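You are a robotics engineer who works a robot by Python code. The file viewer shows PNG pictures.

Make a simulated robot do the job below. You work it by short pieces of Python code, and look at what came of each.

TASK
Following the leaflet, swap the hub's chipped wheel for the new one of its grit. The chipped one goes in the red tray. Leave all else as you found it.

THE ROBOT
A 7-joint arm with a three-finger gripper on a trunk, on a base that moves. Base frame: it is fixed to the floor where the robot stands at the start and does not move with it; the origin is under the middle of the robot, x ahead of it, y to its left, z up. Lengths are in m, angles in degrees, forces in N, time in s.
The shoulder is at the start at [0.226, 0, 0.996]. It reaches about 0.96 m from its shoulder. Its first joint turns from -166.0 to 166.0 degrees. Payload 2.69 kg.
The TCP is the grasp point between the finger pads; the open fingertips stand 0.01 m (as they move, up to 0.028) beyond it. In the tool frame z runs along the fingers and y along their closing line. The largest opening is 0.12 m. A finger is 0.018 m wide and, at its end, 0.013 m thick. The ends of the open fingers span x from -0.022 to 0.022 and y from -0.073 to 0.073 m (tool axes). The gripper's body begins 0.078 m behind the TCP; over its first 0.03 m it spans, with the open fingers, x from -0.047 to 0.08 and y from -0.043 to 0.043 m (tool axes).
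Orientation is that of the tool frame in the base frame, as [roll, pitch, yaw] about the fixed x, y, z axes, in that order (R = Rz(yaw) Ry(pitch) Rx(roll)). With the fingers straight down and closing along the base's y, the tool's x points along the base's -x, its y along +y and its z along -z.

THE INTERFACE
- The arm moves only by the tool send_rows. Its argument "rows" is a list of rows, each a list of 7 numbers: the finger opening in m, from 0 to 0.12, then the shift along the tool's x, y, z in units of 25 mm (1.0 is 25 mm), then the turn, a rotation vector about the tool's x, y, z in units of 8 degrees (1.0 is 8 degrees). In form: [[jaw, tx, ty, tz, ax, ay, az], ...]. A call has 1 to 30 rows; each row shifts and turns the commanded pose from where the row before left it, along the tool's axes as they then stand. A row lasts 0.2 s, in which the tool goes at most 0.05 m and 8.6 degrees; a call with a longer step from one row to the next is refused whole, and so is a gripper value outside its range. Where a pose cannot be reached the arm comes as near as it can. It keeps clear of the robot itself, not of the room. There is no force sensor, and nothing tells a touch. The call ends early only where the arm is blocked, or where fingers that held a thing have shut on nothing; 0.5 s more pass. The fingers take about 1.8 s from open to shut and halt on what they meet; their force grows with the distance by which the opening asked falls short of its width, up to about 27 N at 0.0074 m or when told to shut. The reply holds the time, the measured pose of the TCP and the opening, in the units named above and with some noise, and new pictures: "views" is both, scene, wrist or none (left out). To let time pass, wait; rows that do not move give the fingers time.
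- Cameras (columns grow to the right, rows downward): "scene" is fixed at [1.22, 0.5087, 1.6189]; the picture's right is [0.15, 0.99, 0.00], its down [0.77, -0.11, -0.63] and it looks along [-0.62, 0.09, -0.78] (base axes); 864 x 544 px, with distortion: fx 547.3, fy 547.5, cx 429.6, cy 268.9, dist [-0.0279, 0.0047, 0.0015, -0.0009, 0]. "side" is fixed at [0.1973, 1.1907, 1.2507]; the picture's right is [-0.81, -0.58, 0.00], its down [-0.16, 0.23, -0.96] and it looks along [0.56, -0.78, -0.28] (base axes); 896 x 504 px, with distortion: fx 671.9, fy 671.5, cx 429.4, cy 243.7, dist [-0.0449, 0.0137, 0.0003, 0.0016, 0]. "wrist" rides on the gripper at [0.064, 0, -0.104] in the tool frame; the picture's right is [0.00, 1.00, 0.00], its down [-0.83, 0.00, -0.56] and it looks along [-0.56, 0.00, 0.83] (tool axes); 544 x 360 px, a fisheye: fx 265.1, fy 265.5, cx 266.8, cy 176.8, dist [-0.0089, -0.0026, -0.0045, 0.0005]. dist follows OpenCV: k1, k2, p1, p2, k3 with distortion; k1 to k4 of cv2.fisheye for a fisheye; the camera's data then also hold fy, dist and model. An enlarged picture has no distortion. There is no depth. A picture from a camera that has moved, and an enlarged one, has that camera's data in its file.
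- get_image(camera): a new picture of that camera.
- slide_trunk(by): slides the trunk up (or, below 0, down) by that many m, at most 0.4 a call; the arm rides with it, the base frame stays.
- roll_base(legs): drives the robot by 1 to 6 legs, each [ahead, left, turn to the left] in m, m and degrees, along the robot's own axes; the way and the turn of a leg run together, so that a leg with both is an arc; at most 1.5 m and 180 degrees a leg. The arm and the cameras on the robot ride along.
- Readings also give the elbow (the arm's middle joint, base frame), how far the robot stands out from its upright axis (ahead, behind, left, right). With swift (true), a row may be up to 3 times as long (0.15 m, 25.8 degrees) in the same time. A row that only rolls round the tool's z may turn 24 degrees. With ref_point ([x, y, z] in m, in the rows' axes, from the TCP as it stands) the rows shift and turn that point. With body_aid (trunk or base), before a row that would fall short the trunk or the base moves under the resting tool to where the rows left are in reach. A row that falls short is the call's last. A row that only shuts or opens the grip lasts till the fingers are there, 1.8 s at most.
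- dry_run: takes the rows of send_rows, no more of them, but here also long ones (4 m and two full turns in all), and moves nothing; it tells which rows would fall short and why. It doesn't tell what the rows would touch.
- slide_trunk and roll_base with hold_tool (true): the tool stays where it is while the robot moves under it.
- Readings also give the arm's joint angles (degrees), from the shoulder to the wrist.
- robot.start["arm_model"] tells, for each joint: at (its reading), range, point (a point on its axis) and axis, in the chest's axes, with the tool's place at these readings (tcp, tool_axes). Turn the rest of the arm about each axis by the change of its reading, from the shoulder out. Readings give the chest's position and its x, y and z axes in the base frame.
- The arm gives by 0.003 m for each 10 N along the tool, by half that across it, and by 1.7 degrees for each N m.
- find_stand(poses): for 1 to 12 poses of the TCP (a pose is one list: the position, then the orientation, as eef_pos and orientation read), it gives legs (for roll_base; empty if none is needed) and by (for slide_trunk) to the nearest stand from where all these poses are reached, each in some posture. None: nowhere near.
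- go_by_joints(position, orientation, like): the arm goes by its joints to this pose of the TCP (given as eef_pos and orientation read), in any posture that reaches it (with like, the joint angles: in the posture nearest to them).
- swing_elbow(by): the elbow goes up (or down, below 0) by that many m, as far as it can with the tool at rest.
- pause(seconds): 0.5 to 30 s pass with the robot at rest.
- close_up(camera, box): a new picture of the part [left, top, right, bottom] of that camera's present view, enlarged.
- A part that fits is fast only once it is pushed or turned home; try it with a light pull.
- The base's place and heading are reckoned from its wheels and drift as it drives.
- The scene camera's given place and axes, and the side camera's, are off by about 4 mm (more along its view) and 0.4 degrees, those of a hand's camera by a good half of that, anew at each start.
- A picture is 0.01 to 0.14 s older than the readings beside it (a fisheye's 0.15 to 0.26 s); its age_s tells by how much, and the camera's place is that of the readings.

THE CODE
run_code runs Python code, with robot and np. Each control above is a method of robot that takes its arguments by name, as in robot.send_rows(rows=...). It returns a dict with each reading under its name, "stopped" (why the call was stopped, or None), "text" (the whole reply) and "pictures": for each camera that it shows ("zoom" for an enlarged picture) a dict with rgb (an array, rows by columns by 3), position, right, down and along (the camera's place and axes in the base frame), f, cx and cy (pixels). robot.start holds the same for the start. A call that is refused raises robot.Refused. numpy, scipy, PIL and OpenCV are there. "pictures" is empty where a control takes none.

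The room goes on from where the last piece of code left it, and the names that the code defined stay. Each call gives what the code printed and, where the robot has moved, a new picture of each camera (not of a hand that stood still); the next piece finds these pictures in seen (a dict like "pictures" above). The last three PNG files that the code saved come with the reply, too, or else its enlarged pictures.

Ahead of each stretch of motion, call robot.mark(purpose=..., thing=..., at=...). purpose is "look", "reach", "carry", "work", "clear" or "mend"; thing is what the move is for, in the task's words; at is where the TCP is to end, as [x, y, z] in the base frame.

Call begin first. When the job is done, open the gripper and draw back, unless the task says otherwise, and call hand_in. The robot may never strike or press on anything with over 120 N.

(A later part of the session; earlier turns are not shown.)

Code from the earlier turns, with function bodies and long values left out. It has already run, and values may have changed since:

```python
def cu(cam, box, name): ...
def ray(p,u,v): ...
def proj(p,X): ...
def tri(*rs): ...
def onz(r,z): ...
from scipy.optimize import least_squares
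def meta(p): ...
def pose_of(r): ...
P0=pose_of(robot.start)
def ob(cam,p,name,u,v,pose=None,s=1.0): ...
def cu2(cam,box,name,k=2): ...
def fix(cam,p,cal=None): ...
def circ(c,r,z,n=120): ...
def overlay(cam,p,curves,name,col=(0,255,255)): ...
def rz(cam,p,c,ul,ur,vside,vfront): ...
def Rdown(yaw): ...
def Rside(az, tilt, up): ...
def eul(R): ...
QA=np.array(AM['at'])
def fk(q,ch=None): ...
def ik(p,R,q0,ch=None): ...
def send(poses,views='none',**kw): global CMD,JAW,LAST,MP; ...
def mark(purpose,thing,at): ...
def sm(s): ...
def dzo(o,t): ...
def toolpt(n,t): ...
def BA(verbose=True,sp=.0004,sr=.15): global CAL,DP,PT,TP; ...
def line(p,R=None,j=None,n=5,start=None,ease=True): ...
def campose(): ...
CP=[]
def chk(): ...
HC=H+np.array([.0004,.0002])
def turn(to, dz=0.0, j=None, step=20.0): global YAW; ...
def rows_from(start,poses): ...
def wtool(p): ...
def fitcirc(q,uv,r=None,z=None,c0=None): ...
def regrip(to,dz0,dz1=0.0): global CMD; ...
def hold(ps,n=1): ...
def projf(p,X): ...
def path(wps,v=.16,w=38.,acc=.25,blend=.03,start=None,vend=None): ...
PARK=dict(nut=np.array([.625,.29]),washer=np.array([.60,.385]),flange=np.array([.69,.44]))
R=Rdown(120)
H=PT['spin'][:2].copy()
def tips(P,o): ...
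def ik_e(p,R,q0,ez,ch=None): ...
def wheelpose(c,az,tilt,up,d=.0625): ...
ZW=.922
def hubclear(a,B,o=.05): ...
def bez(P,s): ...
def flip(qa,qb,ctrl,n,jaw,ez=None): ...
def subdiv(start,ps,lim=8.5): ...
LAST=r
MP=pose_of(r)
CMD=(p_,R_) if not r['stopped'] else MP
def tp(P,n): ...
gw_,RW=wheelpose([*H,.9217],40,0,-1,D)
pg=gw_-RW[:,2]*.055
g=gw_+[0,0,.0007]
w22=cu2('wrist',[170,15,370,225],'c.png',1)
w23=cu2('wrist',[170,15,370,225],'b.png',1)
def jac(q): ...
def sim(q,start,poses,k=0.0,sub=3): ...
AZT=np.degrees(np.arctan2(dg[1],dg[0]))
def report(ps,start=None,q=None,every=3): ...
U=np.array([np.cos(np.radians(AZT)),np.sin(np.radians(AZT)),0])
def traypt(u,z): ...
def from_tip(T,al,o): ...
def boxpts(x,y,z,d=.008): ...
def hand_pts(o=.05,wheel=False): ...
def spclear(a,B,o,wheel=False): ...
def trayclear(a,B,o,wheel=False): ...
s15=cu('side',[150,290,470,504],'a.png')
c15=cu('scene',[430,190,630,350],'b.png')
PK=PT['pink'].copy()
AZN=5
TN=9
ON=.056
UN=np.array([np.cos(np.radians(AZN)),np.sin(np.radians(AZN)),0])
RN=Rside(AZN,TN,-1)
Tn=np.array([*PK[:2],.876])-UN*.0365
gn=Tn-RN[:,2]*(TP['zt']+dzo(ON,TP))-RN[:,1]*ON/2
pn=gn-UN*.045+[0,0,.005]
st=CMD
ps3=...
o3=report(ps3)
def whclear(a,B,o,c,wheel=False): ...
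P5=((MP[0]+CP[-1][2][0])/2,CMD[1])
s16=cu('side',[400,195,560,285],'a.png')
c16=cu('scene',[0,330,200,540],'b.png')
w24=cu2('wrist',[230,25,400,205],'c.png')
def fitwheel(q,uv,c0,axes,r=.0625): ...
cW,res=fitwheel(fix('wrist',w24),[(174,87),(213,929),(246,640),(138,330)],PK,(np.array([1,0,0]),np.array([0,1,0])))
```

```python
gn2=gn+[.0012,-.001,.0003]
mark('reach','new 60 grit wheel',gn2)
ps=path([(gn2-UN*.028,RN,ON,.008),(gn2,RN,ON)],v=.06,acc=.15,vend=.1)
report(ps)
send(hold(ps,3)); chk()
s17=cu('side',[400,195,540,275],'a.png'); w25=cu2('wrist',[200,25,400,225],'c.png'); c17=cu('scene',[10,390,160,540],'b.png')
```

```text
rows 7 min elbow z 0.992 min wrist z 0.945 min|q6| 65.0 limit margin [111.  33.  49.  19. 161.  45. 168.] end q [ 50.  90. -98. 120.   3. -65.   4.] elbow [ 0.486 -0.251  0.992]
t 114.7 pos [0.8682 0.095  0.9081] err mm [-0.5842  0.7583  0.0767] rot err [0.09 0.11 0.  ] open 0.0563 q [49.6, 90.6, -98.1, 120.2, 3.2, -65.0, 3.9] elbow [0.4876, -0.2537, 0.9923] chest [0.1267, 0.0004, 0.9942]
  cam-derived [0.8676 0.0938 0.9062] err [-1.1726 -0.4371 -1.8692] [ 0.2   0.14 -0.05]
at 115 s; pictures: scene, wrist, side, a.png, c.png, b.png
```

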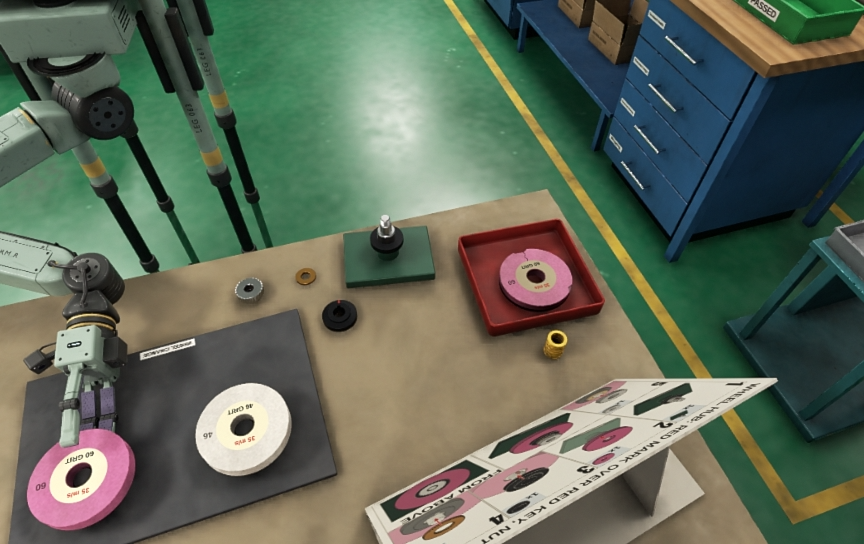

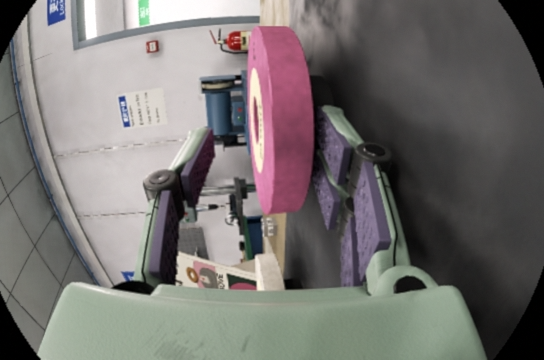

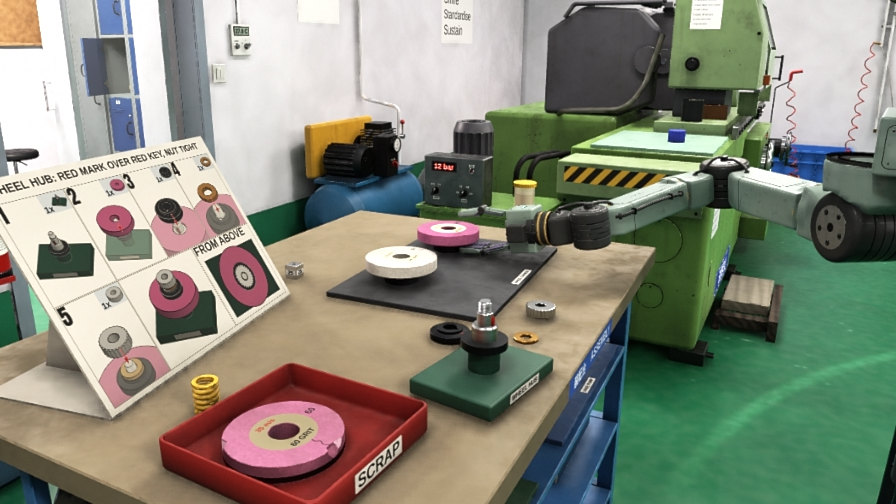

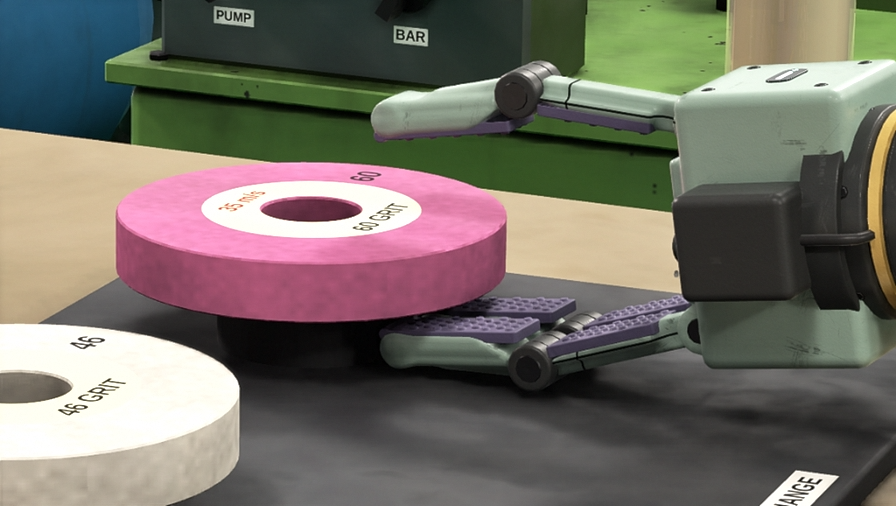

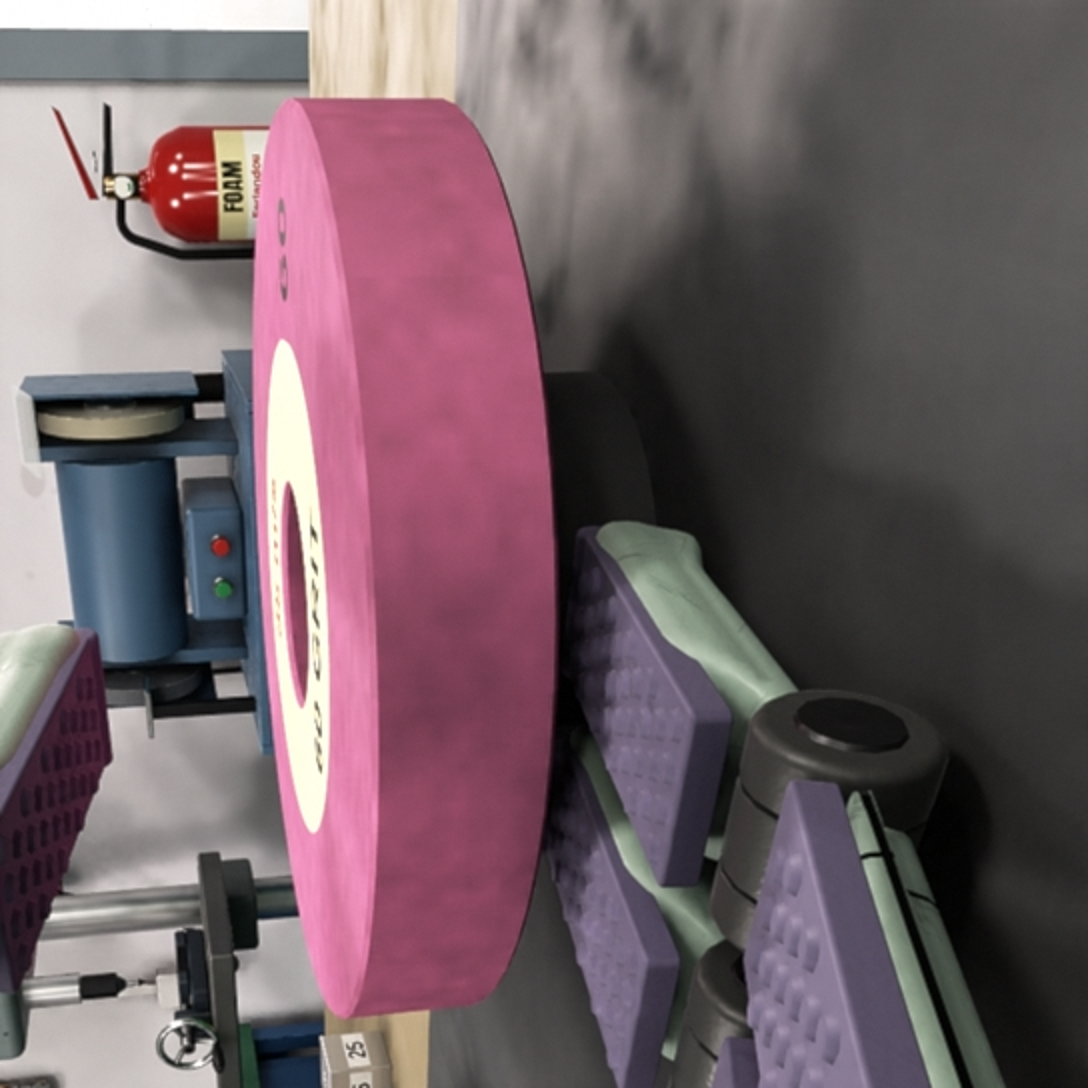

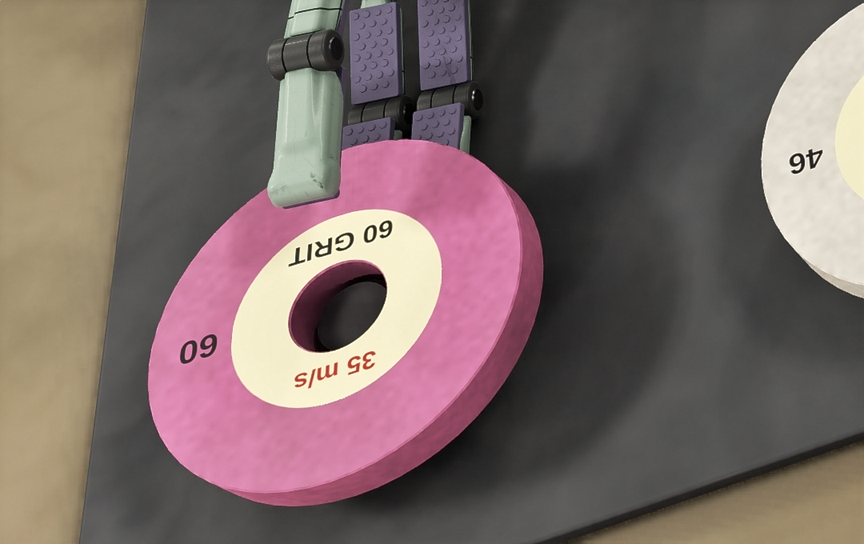

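```python
g2=gn2+UN*.001+[0,0,.0015]
send([(g2,RN,.045),(g2,RN,0.0),(g2,RN,0.0)]); chk()
s18=cu('side',[400,195,540,275],'a.png'); w26=cu2('wrist',[170,15,370,225],'b.png',1)
ha=g+[0,0,.062]
def carry(ha):
    return path([(g2+[-.005,0,.06],Rside(AZN,7,-1),0,.04),([.76,.25,1.0],Rside(18,0,-1),0,.1),(ha+[0,0,.018],RW,0,.016),(ha,RW,0)],v=.15,acc=.12,vend=.08)
ps4=carry(ha); o=report(ps4); print(o[::3].round(2))
print('spindle',min(spclear(p,B,.02,True) for p,B,_ in ps4),'white',min(whclear(p,B,.02,PT['white'],True) for p,B,_ in ps4))
o=report(path([(g,RW,0)],start=(ha,RW)),(ha,RW),o[-1,:7])
```

```text
t 116.7 pos [0.8695 0.0945 0.909 ] err mm [-0.2804  0.1711 -0.5233] rot err [ 0.06  0.51 -0.1 ] open 0.02 q [49.5, 90.9, -97.7, 120.0, 4.1, -64.9, 3.5] elbow [0.4874, -0.2502, 0.9976] chest [0.127, 0.0004, 0.9941]
  cam-derived [0.869 0.095 0.908] err [-0.7931  0.623  -1.5507] [-0.03  0.43 -0.1 ]
rows 28 min elbow z 0.995 min wrist z 0.949 min|q6| 65.0 limit margin [114.  29.  49.  11. 157.  20. 167.] end q [ -4.  94. -94. 131.   1. -95.   5.] elbow [0.582 0.063 1.016]
[[ 49.53  90.74 -97.75 120.06   3.31 -64.99   3.7    0.49  -0.25   1.
    0.64   0.07   0.95]
 [ 49.87  93.36 -94.59 121.34   6.4  -65.84   2.78   0.48  -0.25   1.01
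    0.63   0.08   0.98]
 [ 47.42  94.88 -91.92 125.93   6.46 -69.22   3.02   0.49  -0.24   1.02
    0.6    0.1    1.  ]
 [ 40.71  94.71 -91.58 130.83   3.12 -74.98   4.12   0.52  -0.21   1.02
    0.56   0.15   1.  ]
 [ 32.25  94.81 -91.32 134.2    1.86 -80.96   4.34   0.55  -0.16   1.02
    0.51   0.2    1.  ]
 [ 22.17  94.94 -90.94 136.01   2.54 -86.97   4.21   0.57  -0.1    1.03
    0.46   0.24   1.  ]
 [ 10.74  94.93 -90.87 135.33   2.99 -91.84   4.12   0.59  -0.03   1.03
    0.41   0.28   1.  ]
 [  1.18  94.89 -90.92 132.9    3.26 -94.24   4.     0.59   0.03   1.03
    0.37   0.32   1.  ]
 [ -3.76  94.5  -91.77 131.06   2.59 -94.66   4.3    0.58   0.06   1.02
    0.35   0.34   1.  ]
 [ -4.41  93.7  -93.59 130.81   0.93 -95.07   5.15   0.58   0.06   1.02
    0.35   0.34   0.98]]
spindle 0.015118200951171324 white 0.06432145693999461
rows 5 min elbow z 0.986 min wrist z 0.922 min|q6| 95.0 limit margin [159.  31.  45.  16. 157.  20. 163.] end q [  -5.   90. -102.  130.   -7.  -95.    9.] elbow [0.581 0.068 0.986]
at 117 s; pictures: scene, wrist, side, a.png, b.png
```

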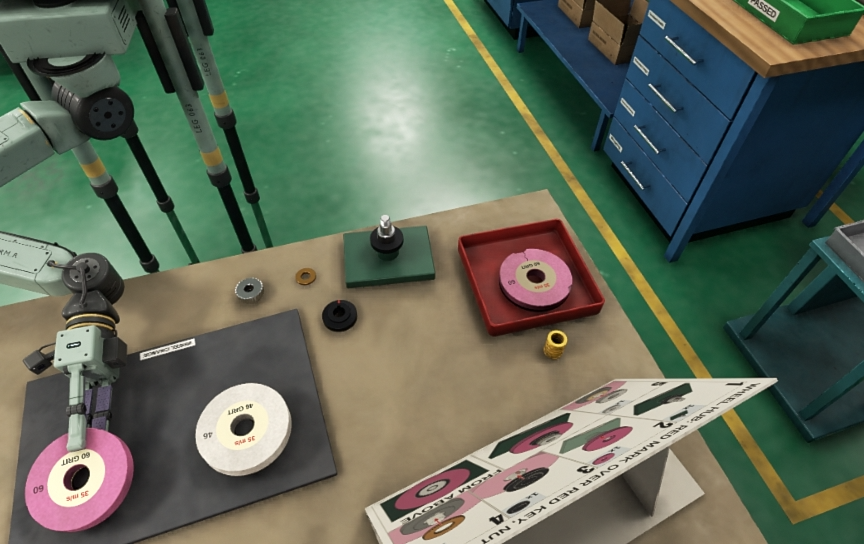

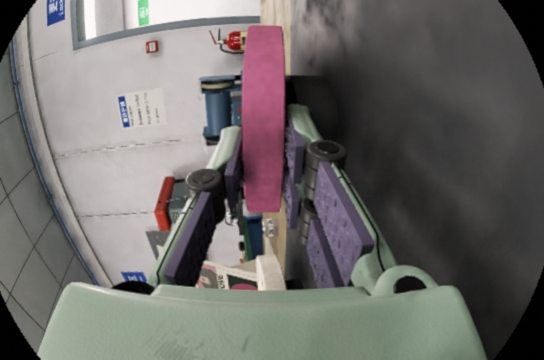

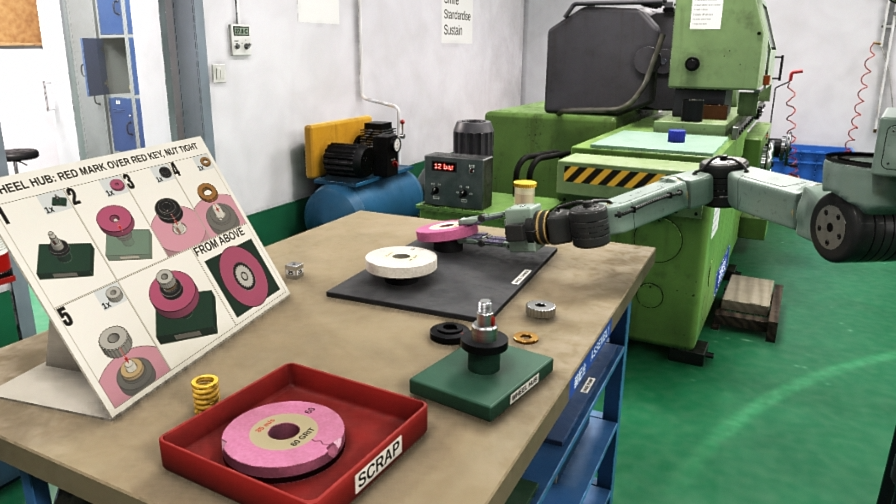

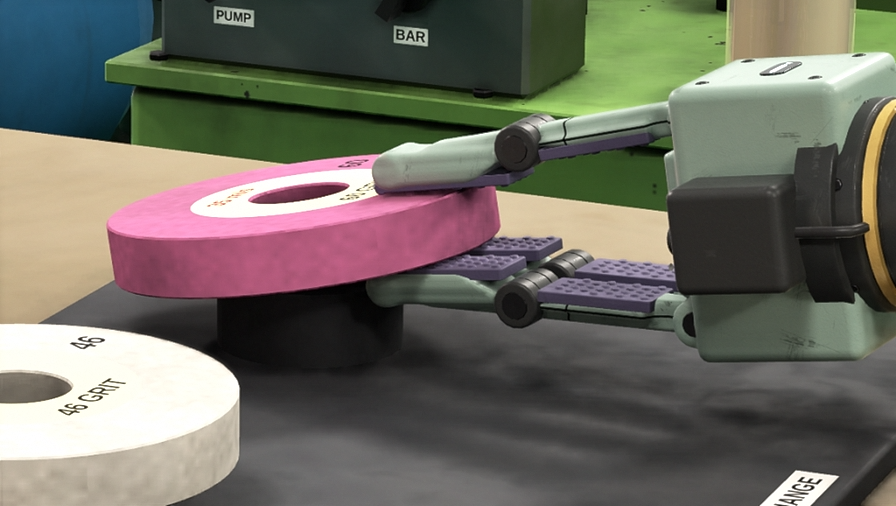

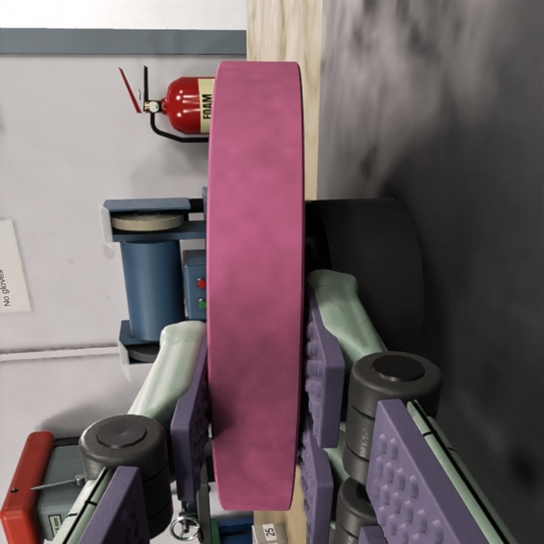

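```python
def inhand(p,vt,vb,ut=256,ub=256):
    q=wtool(p); A=[];b=[]
    for u,v,sg in [(ut,vt,-1),(ub,vb,1)]:
        o_,d=ray(q,u,v); n=np.array([d[2],-d[0]]);n/=np.linalg.norm(n); A.append(n); b.append(n@o_[[0,2]]+sg*.0625)
    return np.linalg.solve(A,b)
def edges(p,u=256):
    col=p['rgb'][:,u-6:u+6].astype(float).mean(1); m=(col[:,0]-col[:,1])/(col.sum(1)+10); idx=np.where((m>.1)&(col[:,2]>col[:,1]))[0]; return idx.min()-.5,idx.max()+.5
for w_ in (w22,w23,w26): print(edges(w_,246),inhand(w_,*edges(w_,246)))
st=wheelpose([*H,ZW+.04],40,0,-1,.0625+.06)
print(sim([-7.8,105.2,-102.2,139.7,6.3,-104.7,20.1],st,path([(pg,RW,.044,.018),(gw_,RW,.044)],v=.1,vend=.12,start=st))[-1,:7].round(1),'true [-8.7,102.1,-108.7,129.4,0.3,-96.0,22.2]')
print(o3[::2,:10].round(2))
```

```text
(np.float64(-0.5), np.float64(510.5)) [0.011  0.0504]
(np.float64(64.5), np.float64(510.5)) [-0.001  0.064]
(np.float64(60.5), np.float64(510.5)) [-0.0002  0.0631]
[  -9.   102.6 -109.3  129.5    0.4  -96.3   22.9] true [-8.7,102.1,-108.7,129.4,0.3,-96.0,22.2]
[[ -34.91  100.52  -96.24   58.06   65.54  -56.66  -36.75    0.5     0.23
     1.06]
 [ -32.7   103.8   -94.81   62.41   66.03  -58.83  -35.22    0.5     0.22
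     1.08]
 [ -24.72  110.12  -93.95   78.07   57.91  -61.53  -20.63    0.52    0.17
     1.12]
 [ -14.8   114.22  -92.48   92.78   51.04  -66.22   -8.58    0.54    0.12
     1.14]
 [  -4.24  116.41  -90.79  104.78   47.05  -70.56   -0.89    0.55    0.06
     1.15]
 [   6.17  117.77  -88.98  114.61   43.33  -74.17    5.01    0.55    0.
     1.16]
 [  16.3   117.93  -88.03  122.46   38.8   -76.77    9.76    0.54   -0.06
     1.16]
 [  26.55  117.15  -88.    128.12   34.28  -76.91   12.24    0.53   -0.11
     1.16]
 [  36.33  115.5   -89.51  131.52   28.81  -75.05   13.51    0.51   -0.16
     1.15]
 [  44.86  113.16  -92.62  132.54   22.03  -72.17   14.63    0.49   -0.21
     1.14]
 [  50.43  110.73  -96.1   131.62   15.81  -69.75   15.73    0.47   -0.24
     1.12]
 [  51.33  107.69 -100.42  130.32    9.94  -69.33   17.17    0.47   -0.25
     1.1 ]
 [  50.8   105.13 -103.72  129.29    5.76  -69.21   18.11    0.47   -0.25
     1.08]
 [  50.34  104.05 -105.03  128.83    4.14  -69.41   18.49    0.48   -0.25
     1.07]]
at 117 s; pictures: none, as the robot has not moved
```

```python
gN=g+RW@np.array([-.001,0,.001]); ha=gN+[0,0,.060]
ps4=carry(ha); print(robot.dry_run(rows=rows_from(CMD,ps4[:30]))['text'])
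mark('carry','new 60 grit wheel',gN)
send(hold(ps4,2)); chk()
s19=cu('side',[420,240,600,370],'a.png'); w27=cu2('wrist',[170,15,370,225],'b.png',1); c19=cu('scene',[335,170,445,275],'c.png')
print(edges(w27,246))
```

```text
every row is in reach
t 122.8 pos [0.534  0.4934 0.9833] err mm [ 0.7365 -0.2425  0.9   ] rot err [ 0.05 -0.22 -0.1 ] open 0.02 q [-4.7, 93.5, -94.1, 130.5, 0.2, -95.3, 5.4] elbow [0.5806, 0.0627, 1.0196] chest [0.126, 0.0004, 0.9973]
  cam-derived [0.5336 0.4946 0.9833] err [0.3726 0.992  0.8722] [ 0.17 -0.26 -0.24]
(np.float64(60.5), np.float64(509.5))
at 123 s; pictures: scene, wrist, side, a.png, b.png, c.png
```

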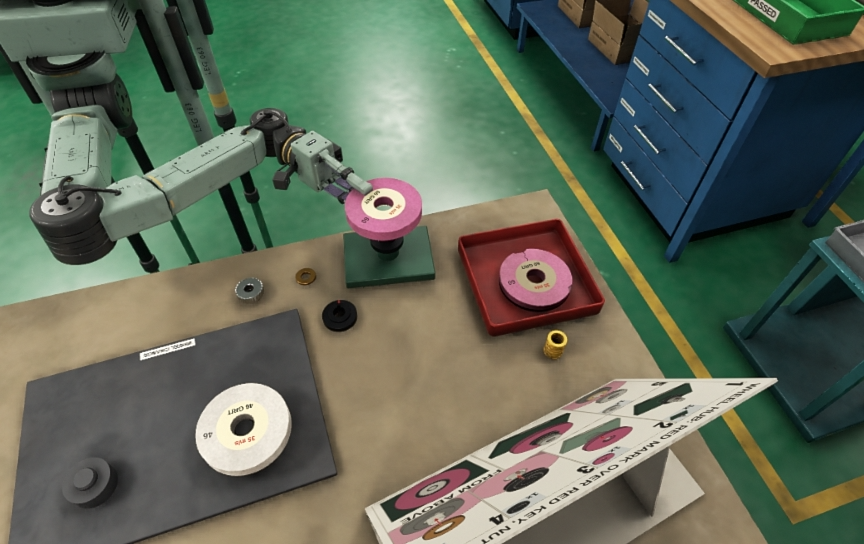

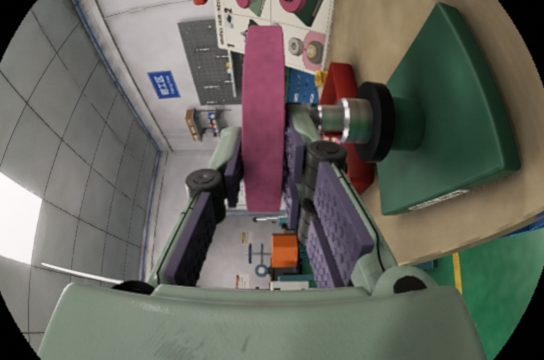

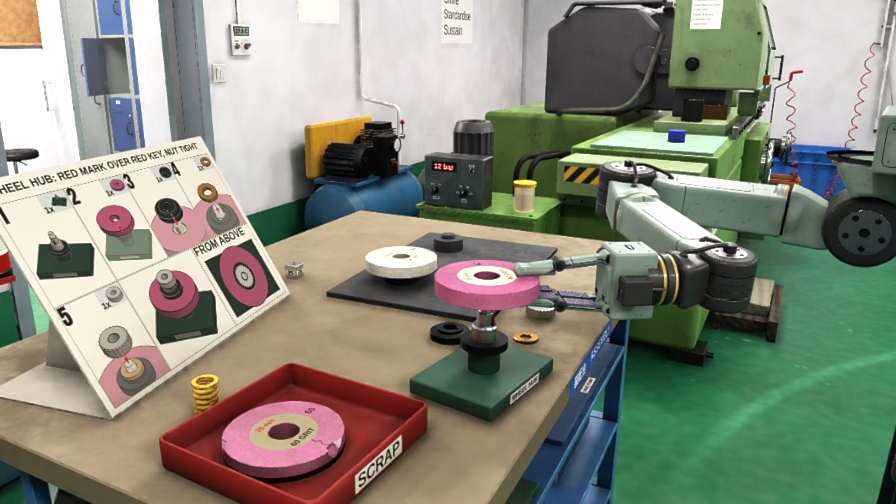

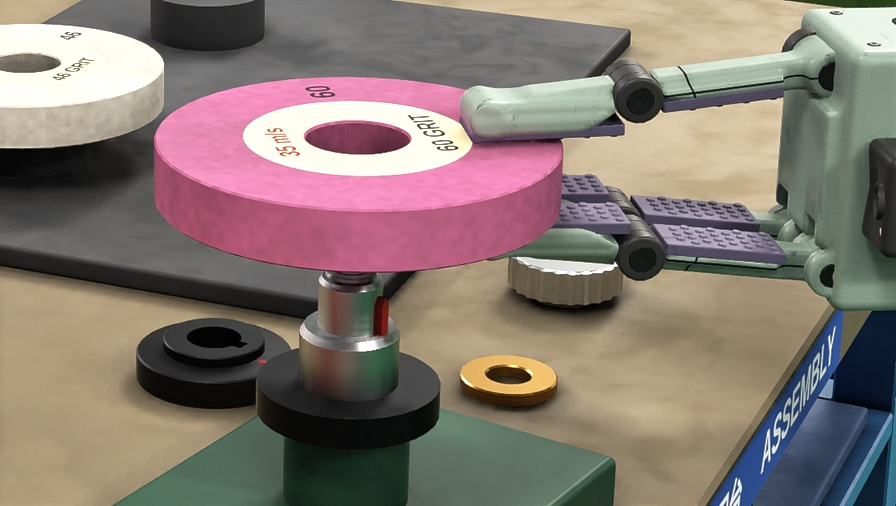

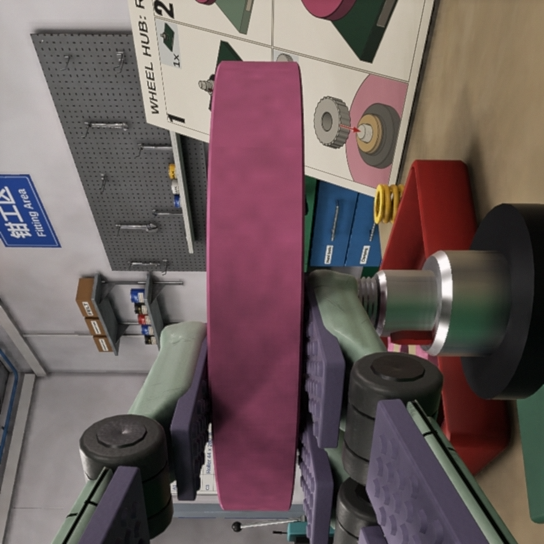

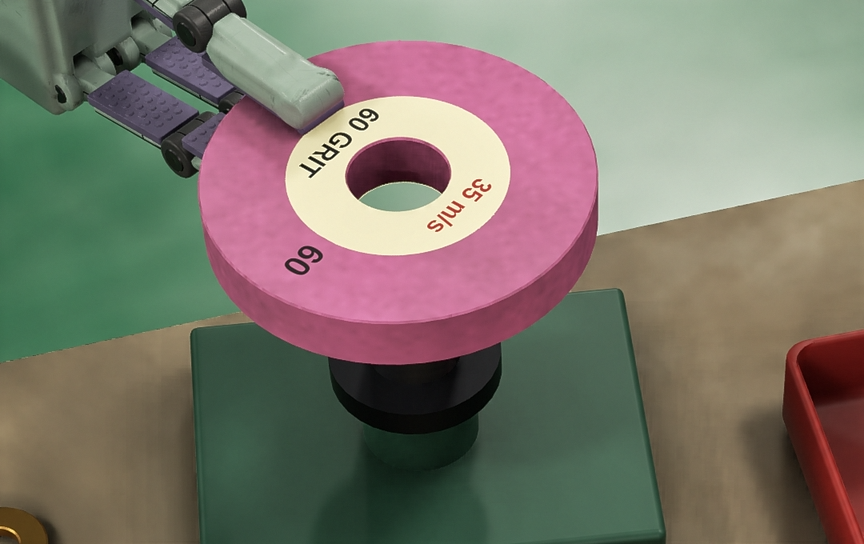

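```python
bc,rs=tri(ray(fix('side',s19),357.5,137),ray(fix('scene',c19),398.3,173.5)); print(bc,rs,(bc[:2]-H)*1e3)
off=bc[:2]-H; assert np.linalg.norm(off)<.003
gN=gN-np.array([*off,0])*.7
ps=path([(gN+[0,0,.024],RW,0)],v=.05,acc=.1,vend=.1); report(ps)
send(hold(ps,1)); chk()
s20=cu('side',[425,265,565,365],'a.png'); c20=cu('scene',[345,190,425,265],'c.png')
```

```text
[0.5804 0.532  0.9932] [np.float64(8.01244633362545e-05), np.float64(8.012446333642986e-05)] [-0.6574 -0.4555]
rows 7 min elbow z 0.997 min wrist z 0.946 min|q6| 95.0 limit margin [159.  31.  48.  16. 160.  20. 164.] end q [ -5.  91. -99. 130.  -4. -95.   8.] elbow [0.582 0.067 0.997]
t 124.6 pos [0.5321 0.4937 0.9464] err mm [-1.6236 -0.2613  0.    ] rot err [-0.05  0.22 -0.1 ] open 0.02 q [-5.3, 91.7, -99.0, 129.9, -3.6, -95.5, 8.0] elbow [0.5813, 0.0681, 1.0028] chest [0.1259, -0.0001, 0.9963]
  cam-derived [0.5336 0.4947 0.947 ] err [-0.1343  0.7179  0.5636] [-0.19  0.16 -0.16]
at 125 s; pictures: scene, wrist, side, a.png, c.png
```

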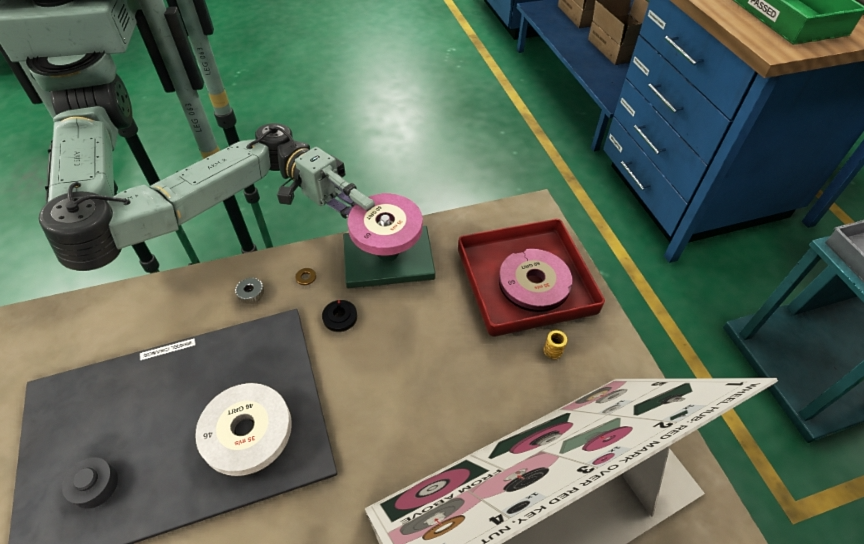

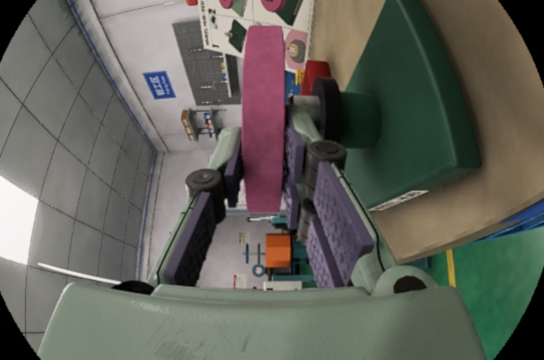

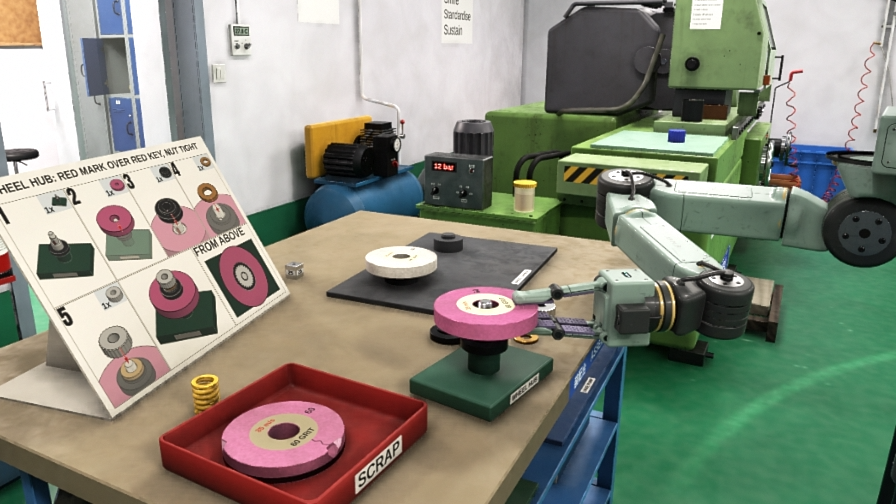

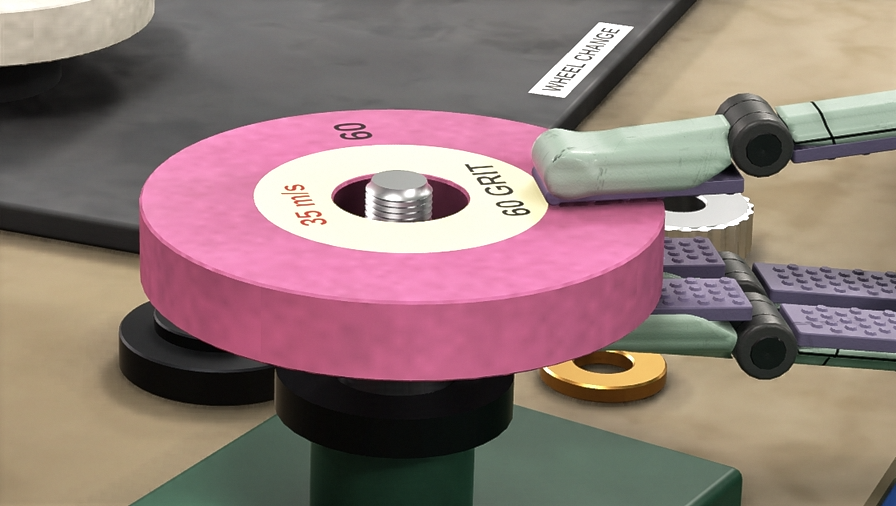

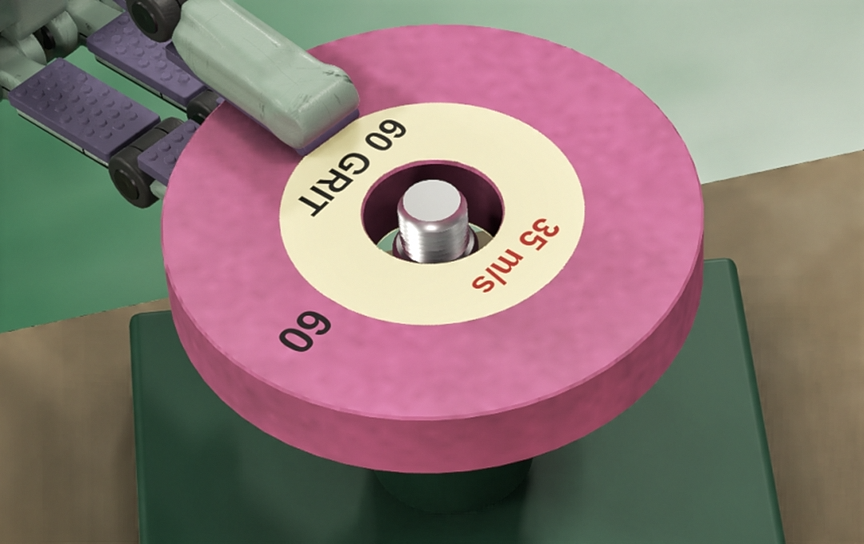

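```python
bc,rs=tri(ray(fix('side',s20),401,197),ray(fix('scene',c20),432.5,211)); print(bc,(bc[:2]-H)*1e3)
gN=gN-np.array([*(bc[:2]-H),0])*.6
ps=path([(gN+[0,0,-.002],RW,0)],v=.03,acc=.1,vend=.08)
send(hold(ps,2)); chk()
s21=cu('side',[405,270,565,400],'a.png'); w28=cu2('wrist',[170,15,370,225],'b.png',1); c21=cu('scene',[335,190,445,295],'c.png')
```

```text
[0.5805 0.5325 0.9569] [-0.5341  0.0498]
t 126.3 pos [0.5332 0.4949 0.9223] err mm [-0.8441  0.9686  1.9   ] rot err [ 0.26 -0.31 -0.1 ] open 0.02 q [-5.6, 89.6, -102.7, 129.0, -7.7, -95.5, 9.6] elbow [0.5788, 0.0682, 0.9869] chest [0.1256, -0.0002, 0.9964]
  cam-derived [0.5328 0.4944 0.9216] err [-1.2285  0.4436  1.182 ] [ 0.17 -0.27 -0.18]
at 126 s; pictures: scene, wrist, side, a.png, b.png, c.png
```

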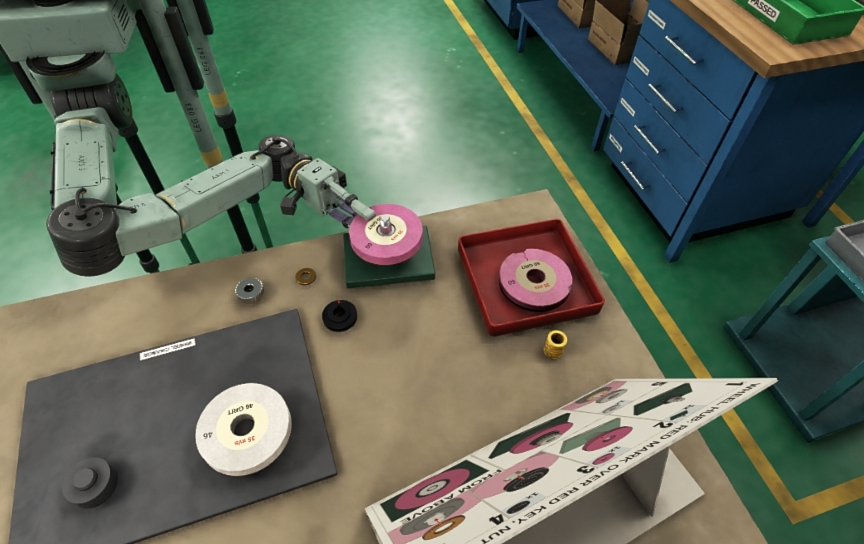

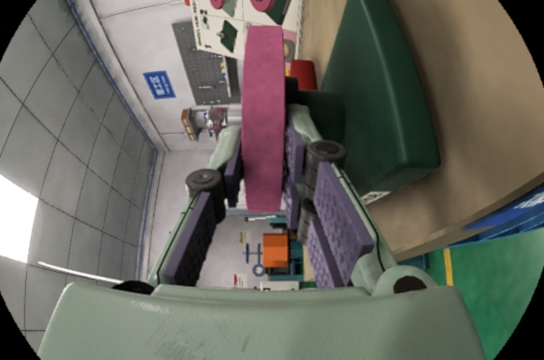

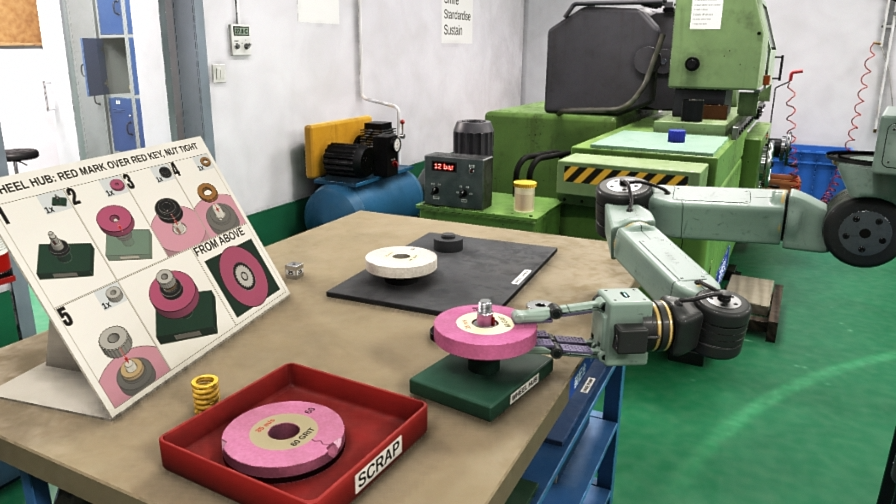

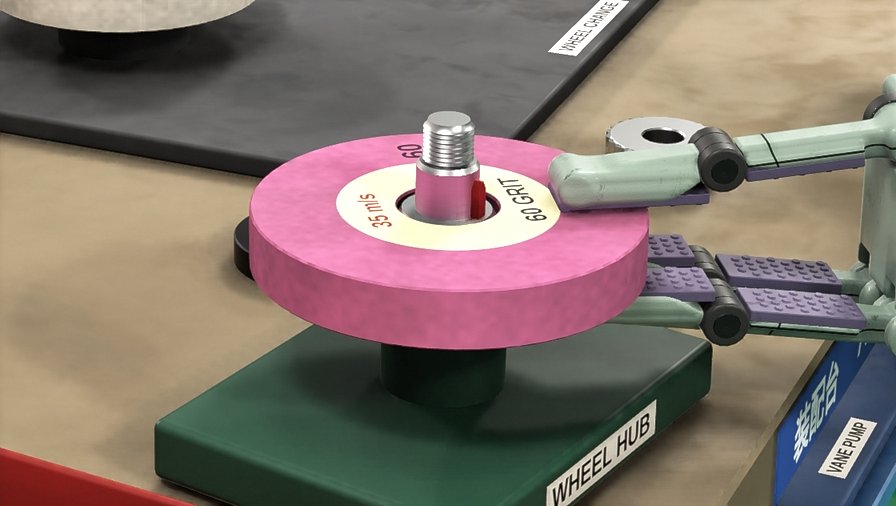

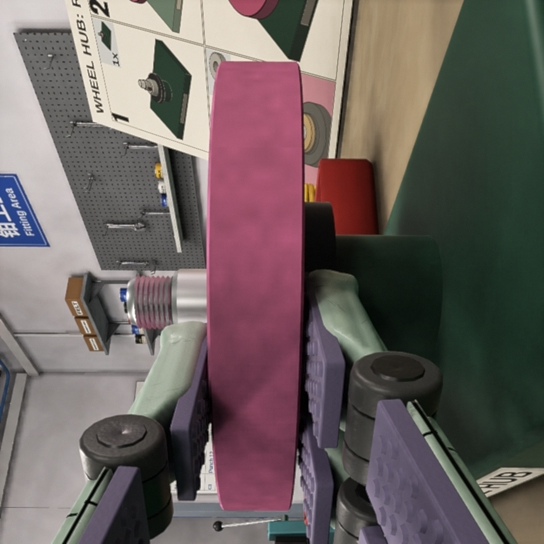

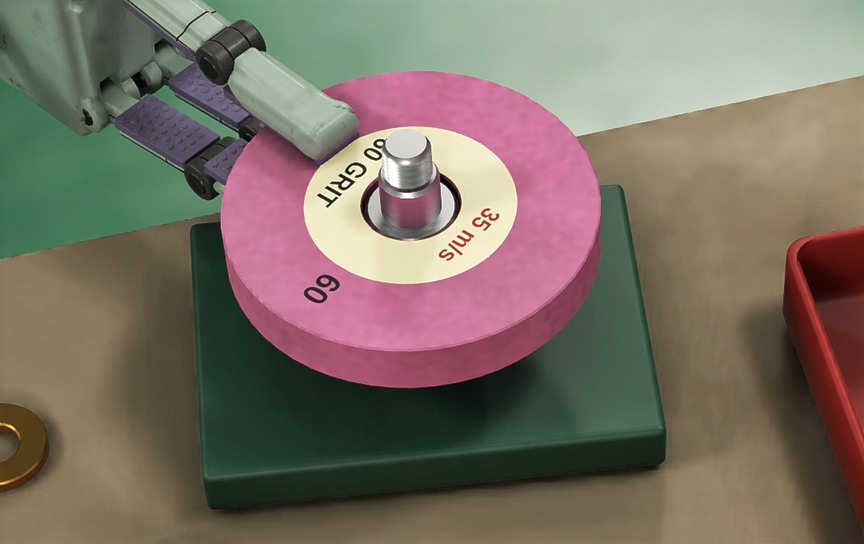

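```python
fs=cu('side',[410,300,490,360],'x.png'); fc=cu('scene',[290,255,380,340],'a.png')
FL=tri(ray(fix('side',s19),213,336),ray(fix('scene',fc),*proj(fix('scene',fc),[*PARK['flange'],.866])[0]))
print(FL)
RD=Rdown(-60); g0=gN.copy()
fa=np.array([*PARK['flange'],.915])
def outpath():
    return path([(g0-RW[:,2]*.05,RW,.04,.012),(g0-RW[:,2]*.045+[0.005,-.01,.065],Rside(40,18,-1),.072,.035),([.60,.40,1.0],Rside(34,60,-1),.072,.1),([*PARK['flange'],.975],RD,.072,.04),(fa,RD,.072)],start=(g0,RW),vend=.12)
ps5=outpath(); o=report(ps5,(g0,RW)); print(o[::2,:10].round(2))
print([round(hubclear(p,B,j),3) for p,B,j in ps5])
print(robot.dry_run(rows=rows_from(CMD,ps5[:30]))['text'])
overlay('scene',fc,[circ(PARK['flange'],.019,.866,40),circ(PARK['washer'],.018,.856,40)],'a.png')
```

```text
(array([0.6945, 0.4397, 0.866 ]), [np.float64(0.0004979824374163949), np.float64(0.0004979824374163267)])
rows 21 min elbow z 0.983 min wrist z 0.922 min|q6| 96.0 limit margin [147.  27.  44.   9.  84.  -0. 124.] end q [ -16.   92.  -66.   59.   79. -112.  -47.] elbow [0.563 0.128 1.023]
[[  -5.47   89.69 -102.46  130.     -7.32  -96.1     9.36    0.58    0.07
     0.99]
 [  -5.82   89.38 -103.15  135.69   -8.03 -102.19    8.9     0.58    0.07
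     0.98]
 [  -3.16   90.82  -85.53  137.61   16.55 -101.15    0.07    0.58    0.05
     1.  ]
 [  -0.99   90.76  -71.83  132.31   38.88 -101.11   -8.35    0.59    0.04
     1.01]
 [   0.48   90.44  -64.14  123.43   55.45 -103.07  -16.01    0.59    0.03
     1.01]
 [  -0.39   91.35  -60.26  110.55   67.93 -106.87  -23.53    0.59    0.03
     1.02]
 [  -4.67   92.98  -60.01   91.95   75.87 -110.48  -31.92    0.58    0.06
     1.03]
 [ -13.25   95.9   -62.35   66.27   79.87 -114.04  -43.      0.57    0.11
     1.05]
 [ -17.09   95.48  -64.47   55.81   79.77 -114.13  -48.05    0.56    0.14
     1.04]
 [ -16.1    93.01  -65.29   58.08   79.02 -112.47  -47.34    0.56    0.13
     1.03]
 [ -15.7    92.08  -65.62   59.01   78.73 -111.87  -47.02    0.56    0.13
     1.02]]
[np.float64(0.0), np.float64(0.0), np.float64(0.014), np.float64(0.027), np.float64(0.031), np.float64(0.035), np.float64(0.036), np.float64(0.039), np.float64(0.045), np.float64(0.052), np.float64(0.057), np.float64(0.059), np.float64(0.057), np.float64(0.055), np.float64(0.054), np.float64(0.053), np.float64(0.052), np.float64(0.053), np.float64(0.053), np.float64(0.052), np.float64(0.052)]
every row is in reach
at 126 s; pictures: scene, wrist, side, x.png, a.png
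```

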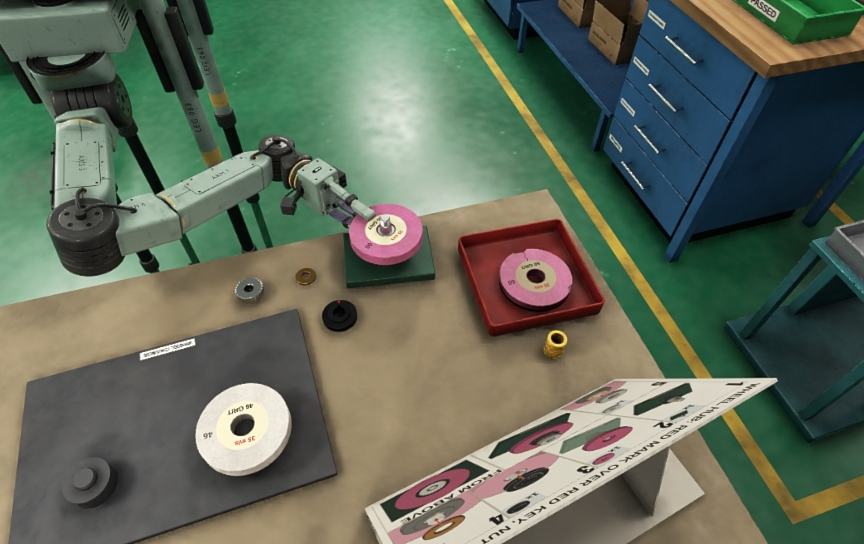

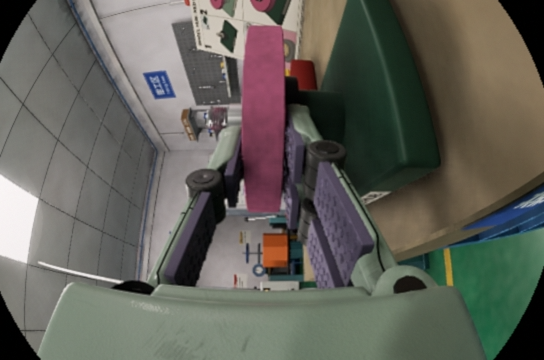

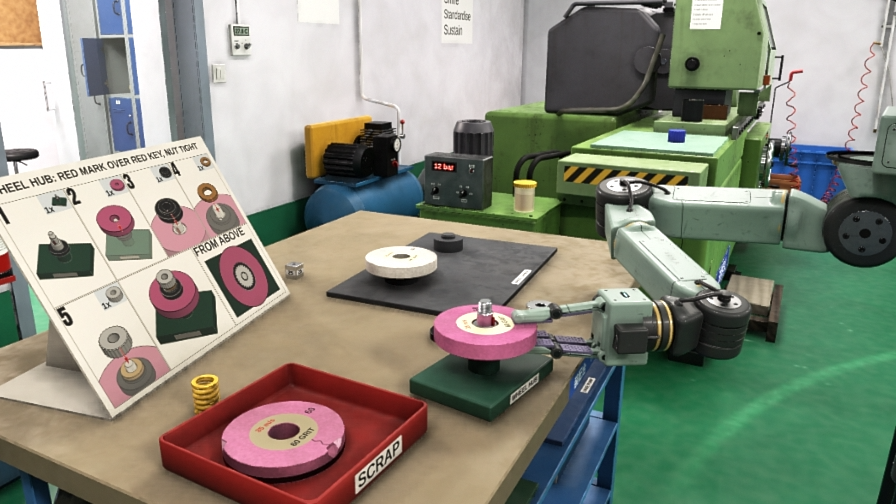

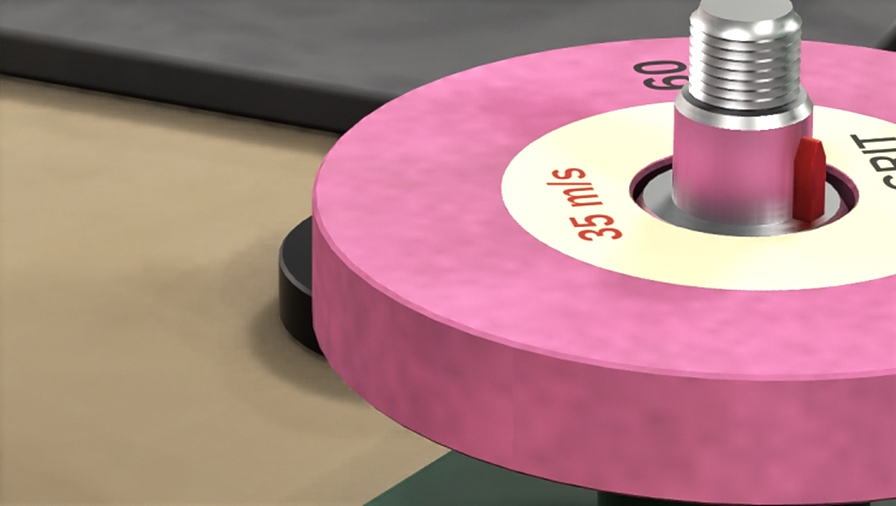

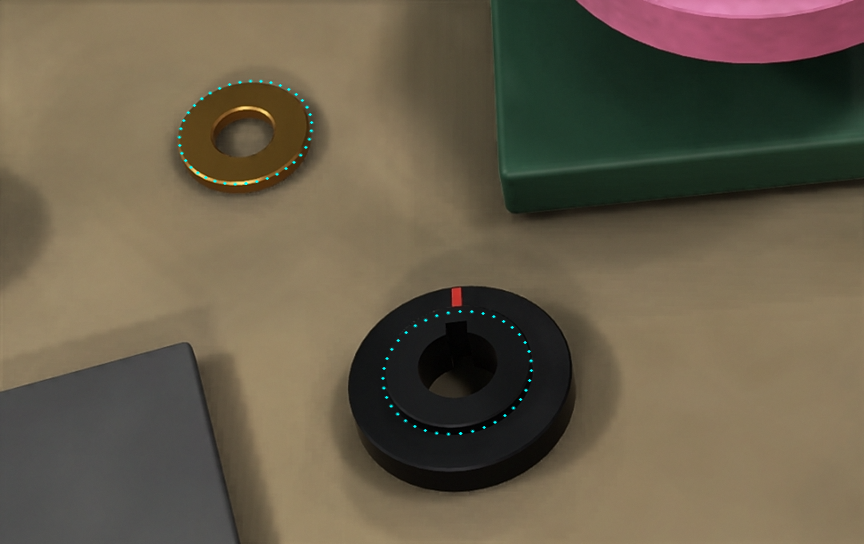

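```python
tg=np.array([.5805,.5337,1.025]); pz=[]
for i in range(1,31):
    s=i/30; pz.append((P0[0]+(tg-P0[0])*np.array([sm(s*1.1),sm(s*1.1),sm(s)**1.5]),Rdown(180-250*s),0))
o_=sim(QA,(P0[0],Rdown(180)),pz); print(o_[::4,:10].round(1),o_[-1,:10].round(2),'true [-32.9, 119.2, -102.1, 44.6, -61.2, 102.7, 147.4] 1.165')
st=(np.array([*PARK['nut'],.879]),R)
o_=sim([16.2,101.1,-81.4,102.4,-77.2,95.8,-32.2],st,path([([*PARK['nut'],1.0],R,.056,.08),([*HC,1.02],R,.056,.03),([*HC,1.0],R,.056)],start=st)); print(o_[:,5].max(),o_[-1,:10].round(2),'true [-30.0, 111.2, -86.8, 49.5, -75.4, 106.0, -37.7]')
```

```text
[[   3.1  114.6  -52.9  108.5  -51.9  112.9  -49.9    0.5    0.     1.2]
 [   6.1  121.7  -59.6  104.8  -49.9  106.4  -24.8    0.5   -0.     1.2]
 [   4.1  128.4  -70.4   97.   -48.7  100.7   -1.2    0.5    0.     1.2]
 [  -3.9  132.6  -84.4   85.9  -47.6   96.9   23.     0.5    0.1    1.2]
 [ -15.4  132.2  -98.2   72.3  -47.5   96.    48.5    0.5    0.1    1.2]
 [ -26.5  128.9 -109.1   57.6  -47.8   97.    75.     0.5    0.2    1.2]
 [ -34.2  125.6 -116.8   45.8  -47.2   98.2  102.9    0.5    0.2    1.2]
 [ -36.   125.8 -121.5   44.3  -44.2   97.1  134.6    0.5    0.2    1.2]] [ -36.27  126.16 -122.54   44.39  -43.27   96.77  142.7     0.45    0.2
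    1.19] true [-32.9, 119.2, -102.1, 44.6, -61.2, 102.7, 147.4] 1.165
107.45363438357754 [-29.94 111.1  -86.47  49.29 -75.82 106.16 -38.09   0.5    0.2    1.13] true [-30.0, 111.2, -86.8, 49.5, -75.4, 106.0, -37.7]
at 126 s; pictures: none, as the robot has not moved
```

```python
mark('clear','new 60 grit wheel',g0-RW[:,2]*.05)
send([(g0,RW,.04),(g0,RW,.04),(g0,RW,.04)])
assert LAST['opening']>.036
mark('reach','flange',[*PARK['flange'],.879])
send(hold(ps5,3)); chk()
w29=cu2('wrist',[180,45,350,215],'a.png',2); s22=cu('side',[405,270,565,400],'b.png')
overlay('wrist',w29,[circ(PARK['flange'],.019,.866,40),circ(PARK['flange'],.029,.860,40)],'a.png')
```

```text
t 127.6 pos [0.5333 0.4948 0.9226] err mm [-0.7441  0.8686  0.2   ] rot err [ 0.26 -0.31 -0.1 ] open 0.04 q [-5.6, 89.6, -102.6, 129.0, -7.7, -95.4, 9.5] elbow [0.5817, 0.0677, 0.9843] chest [0.1256, -0.0003, 0.9963]
t 132.5 pos [0.6952 0.4402 0.9157] err mm [0.2 0.2 0.7] rot err [-0.19  0.12 -0.  ] open 0.072 q [-13.7, 98.9, -77.9, 58.6, 91.3, -105.1, -46.6] elbow [0.5624, 0.1205, 1.0543] chest [0.1257, 0.0002, 0.9939]
  cam-derived [0.6942 0.4394 0.9161] err [-0.7694 -0.6443  1.0656] [-0.16 -0.15 -0.01]
at 133 s; pictures: scene, wrist, side, b.png, a.png
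```

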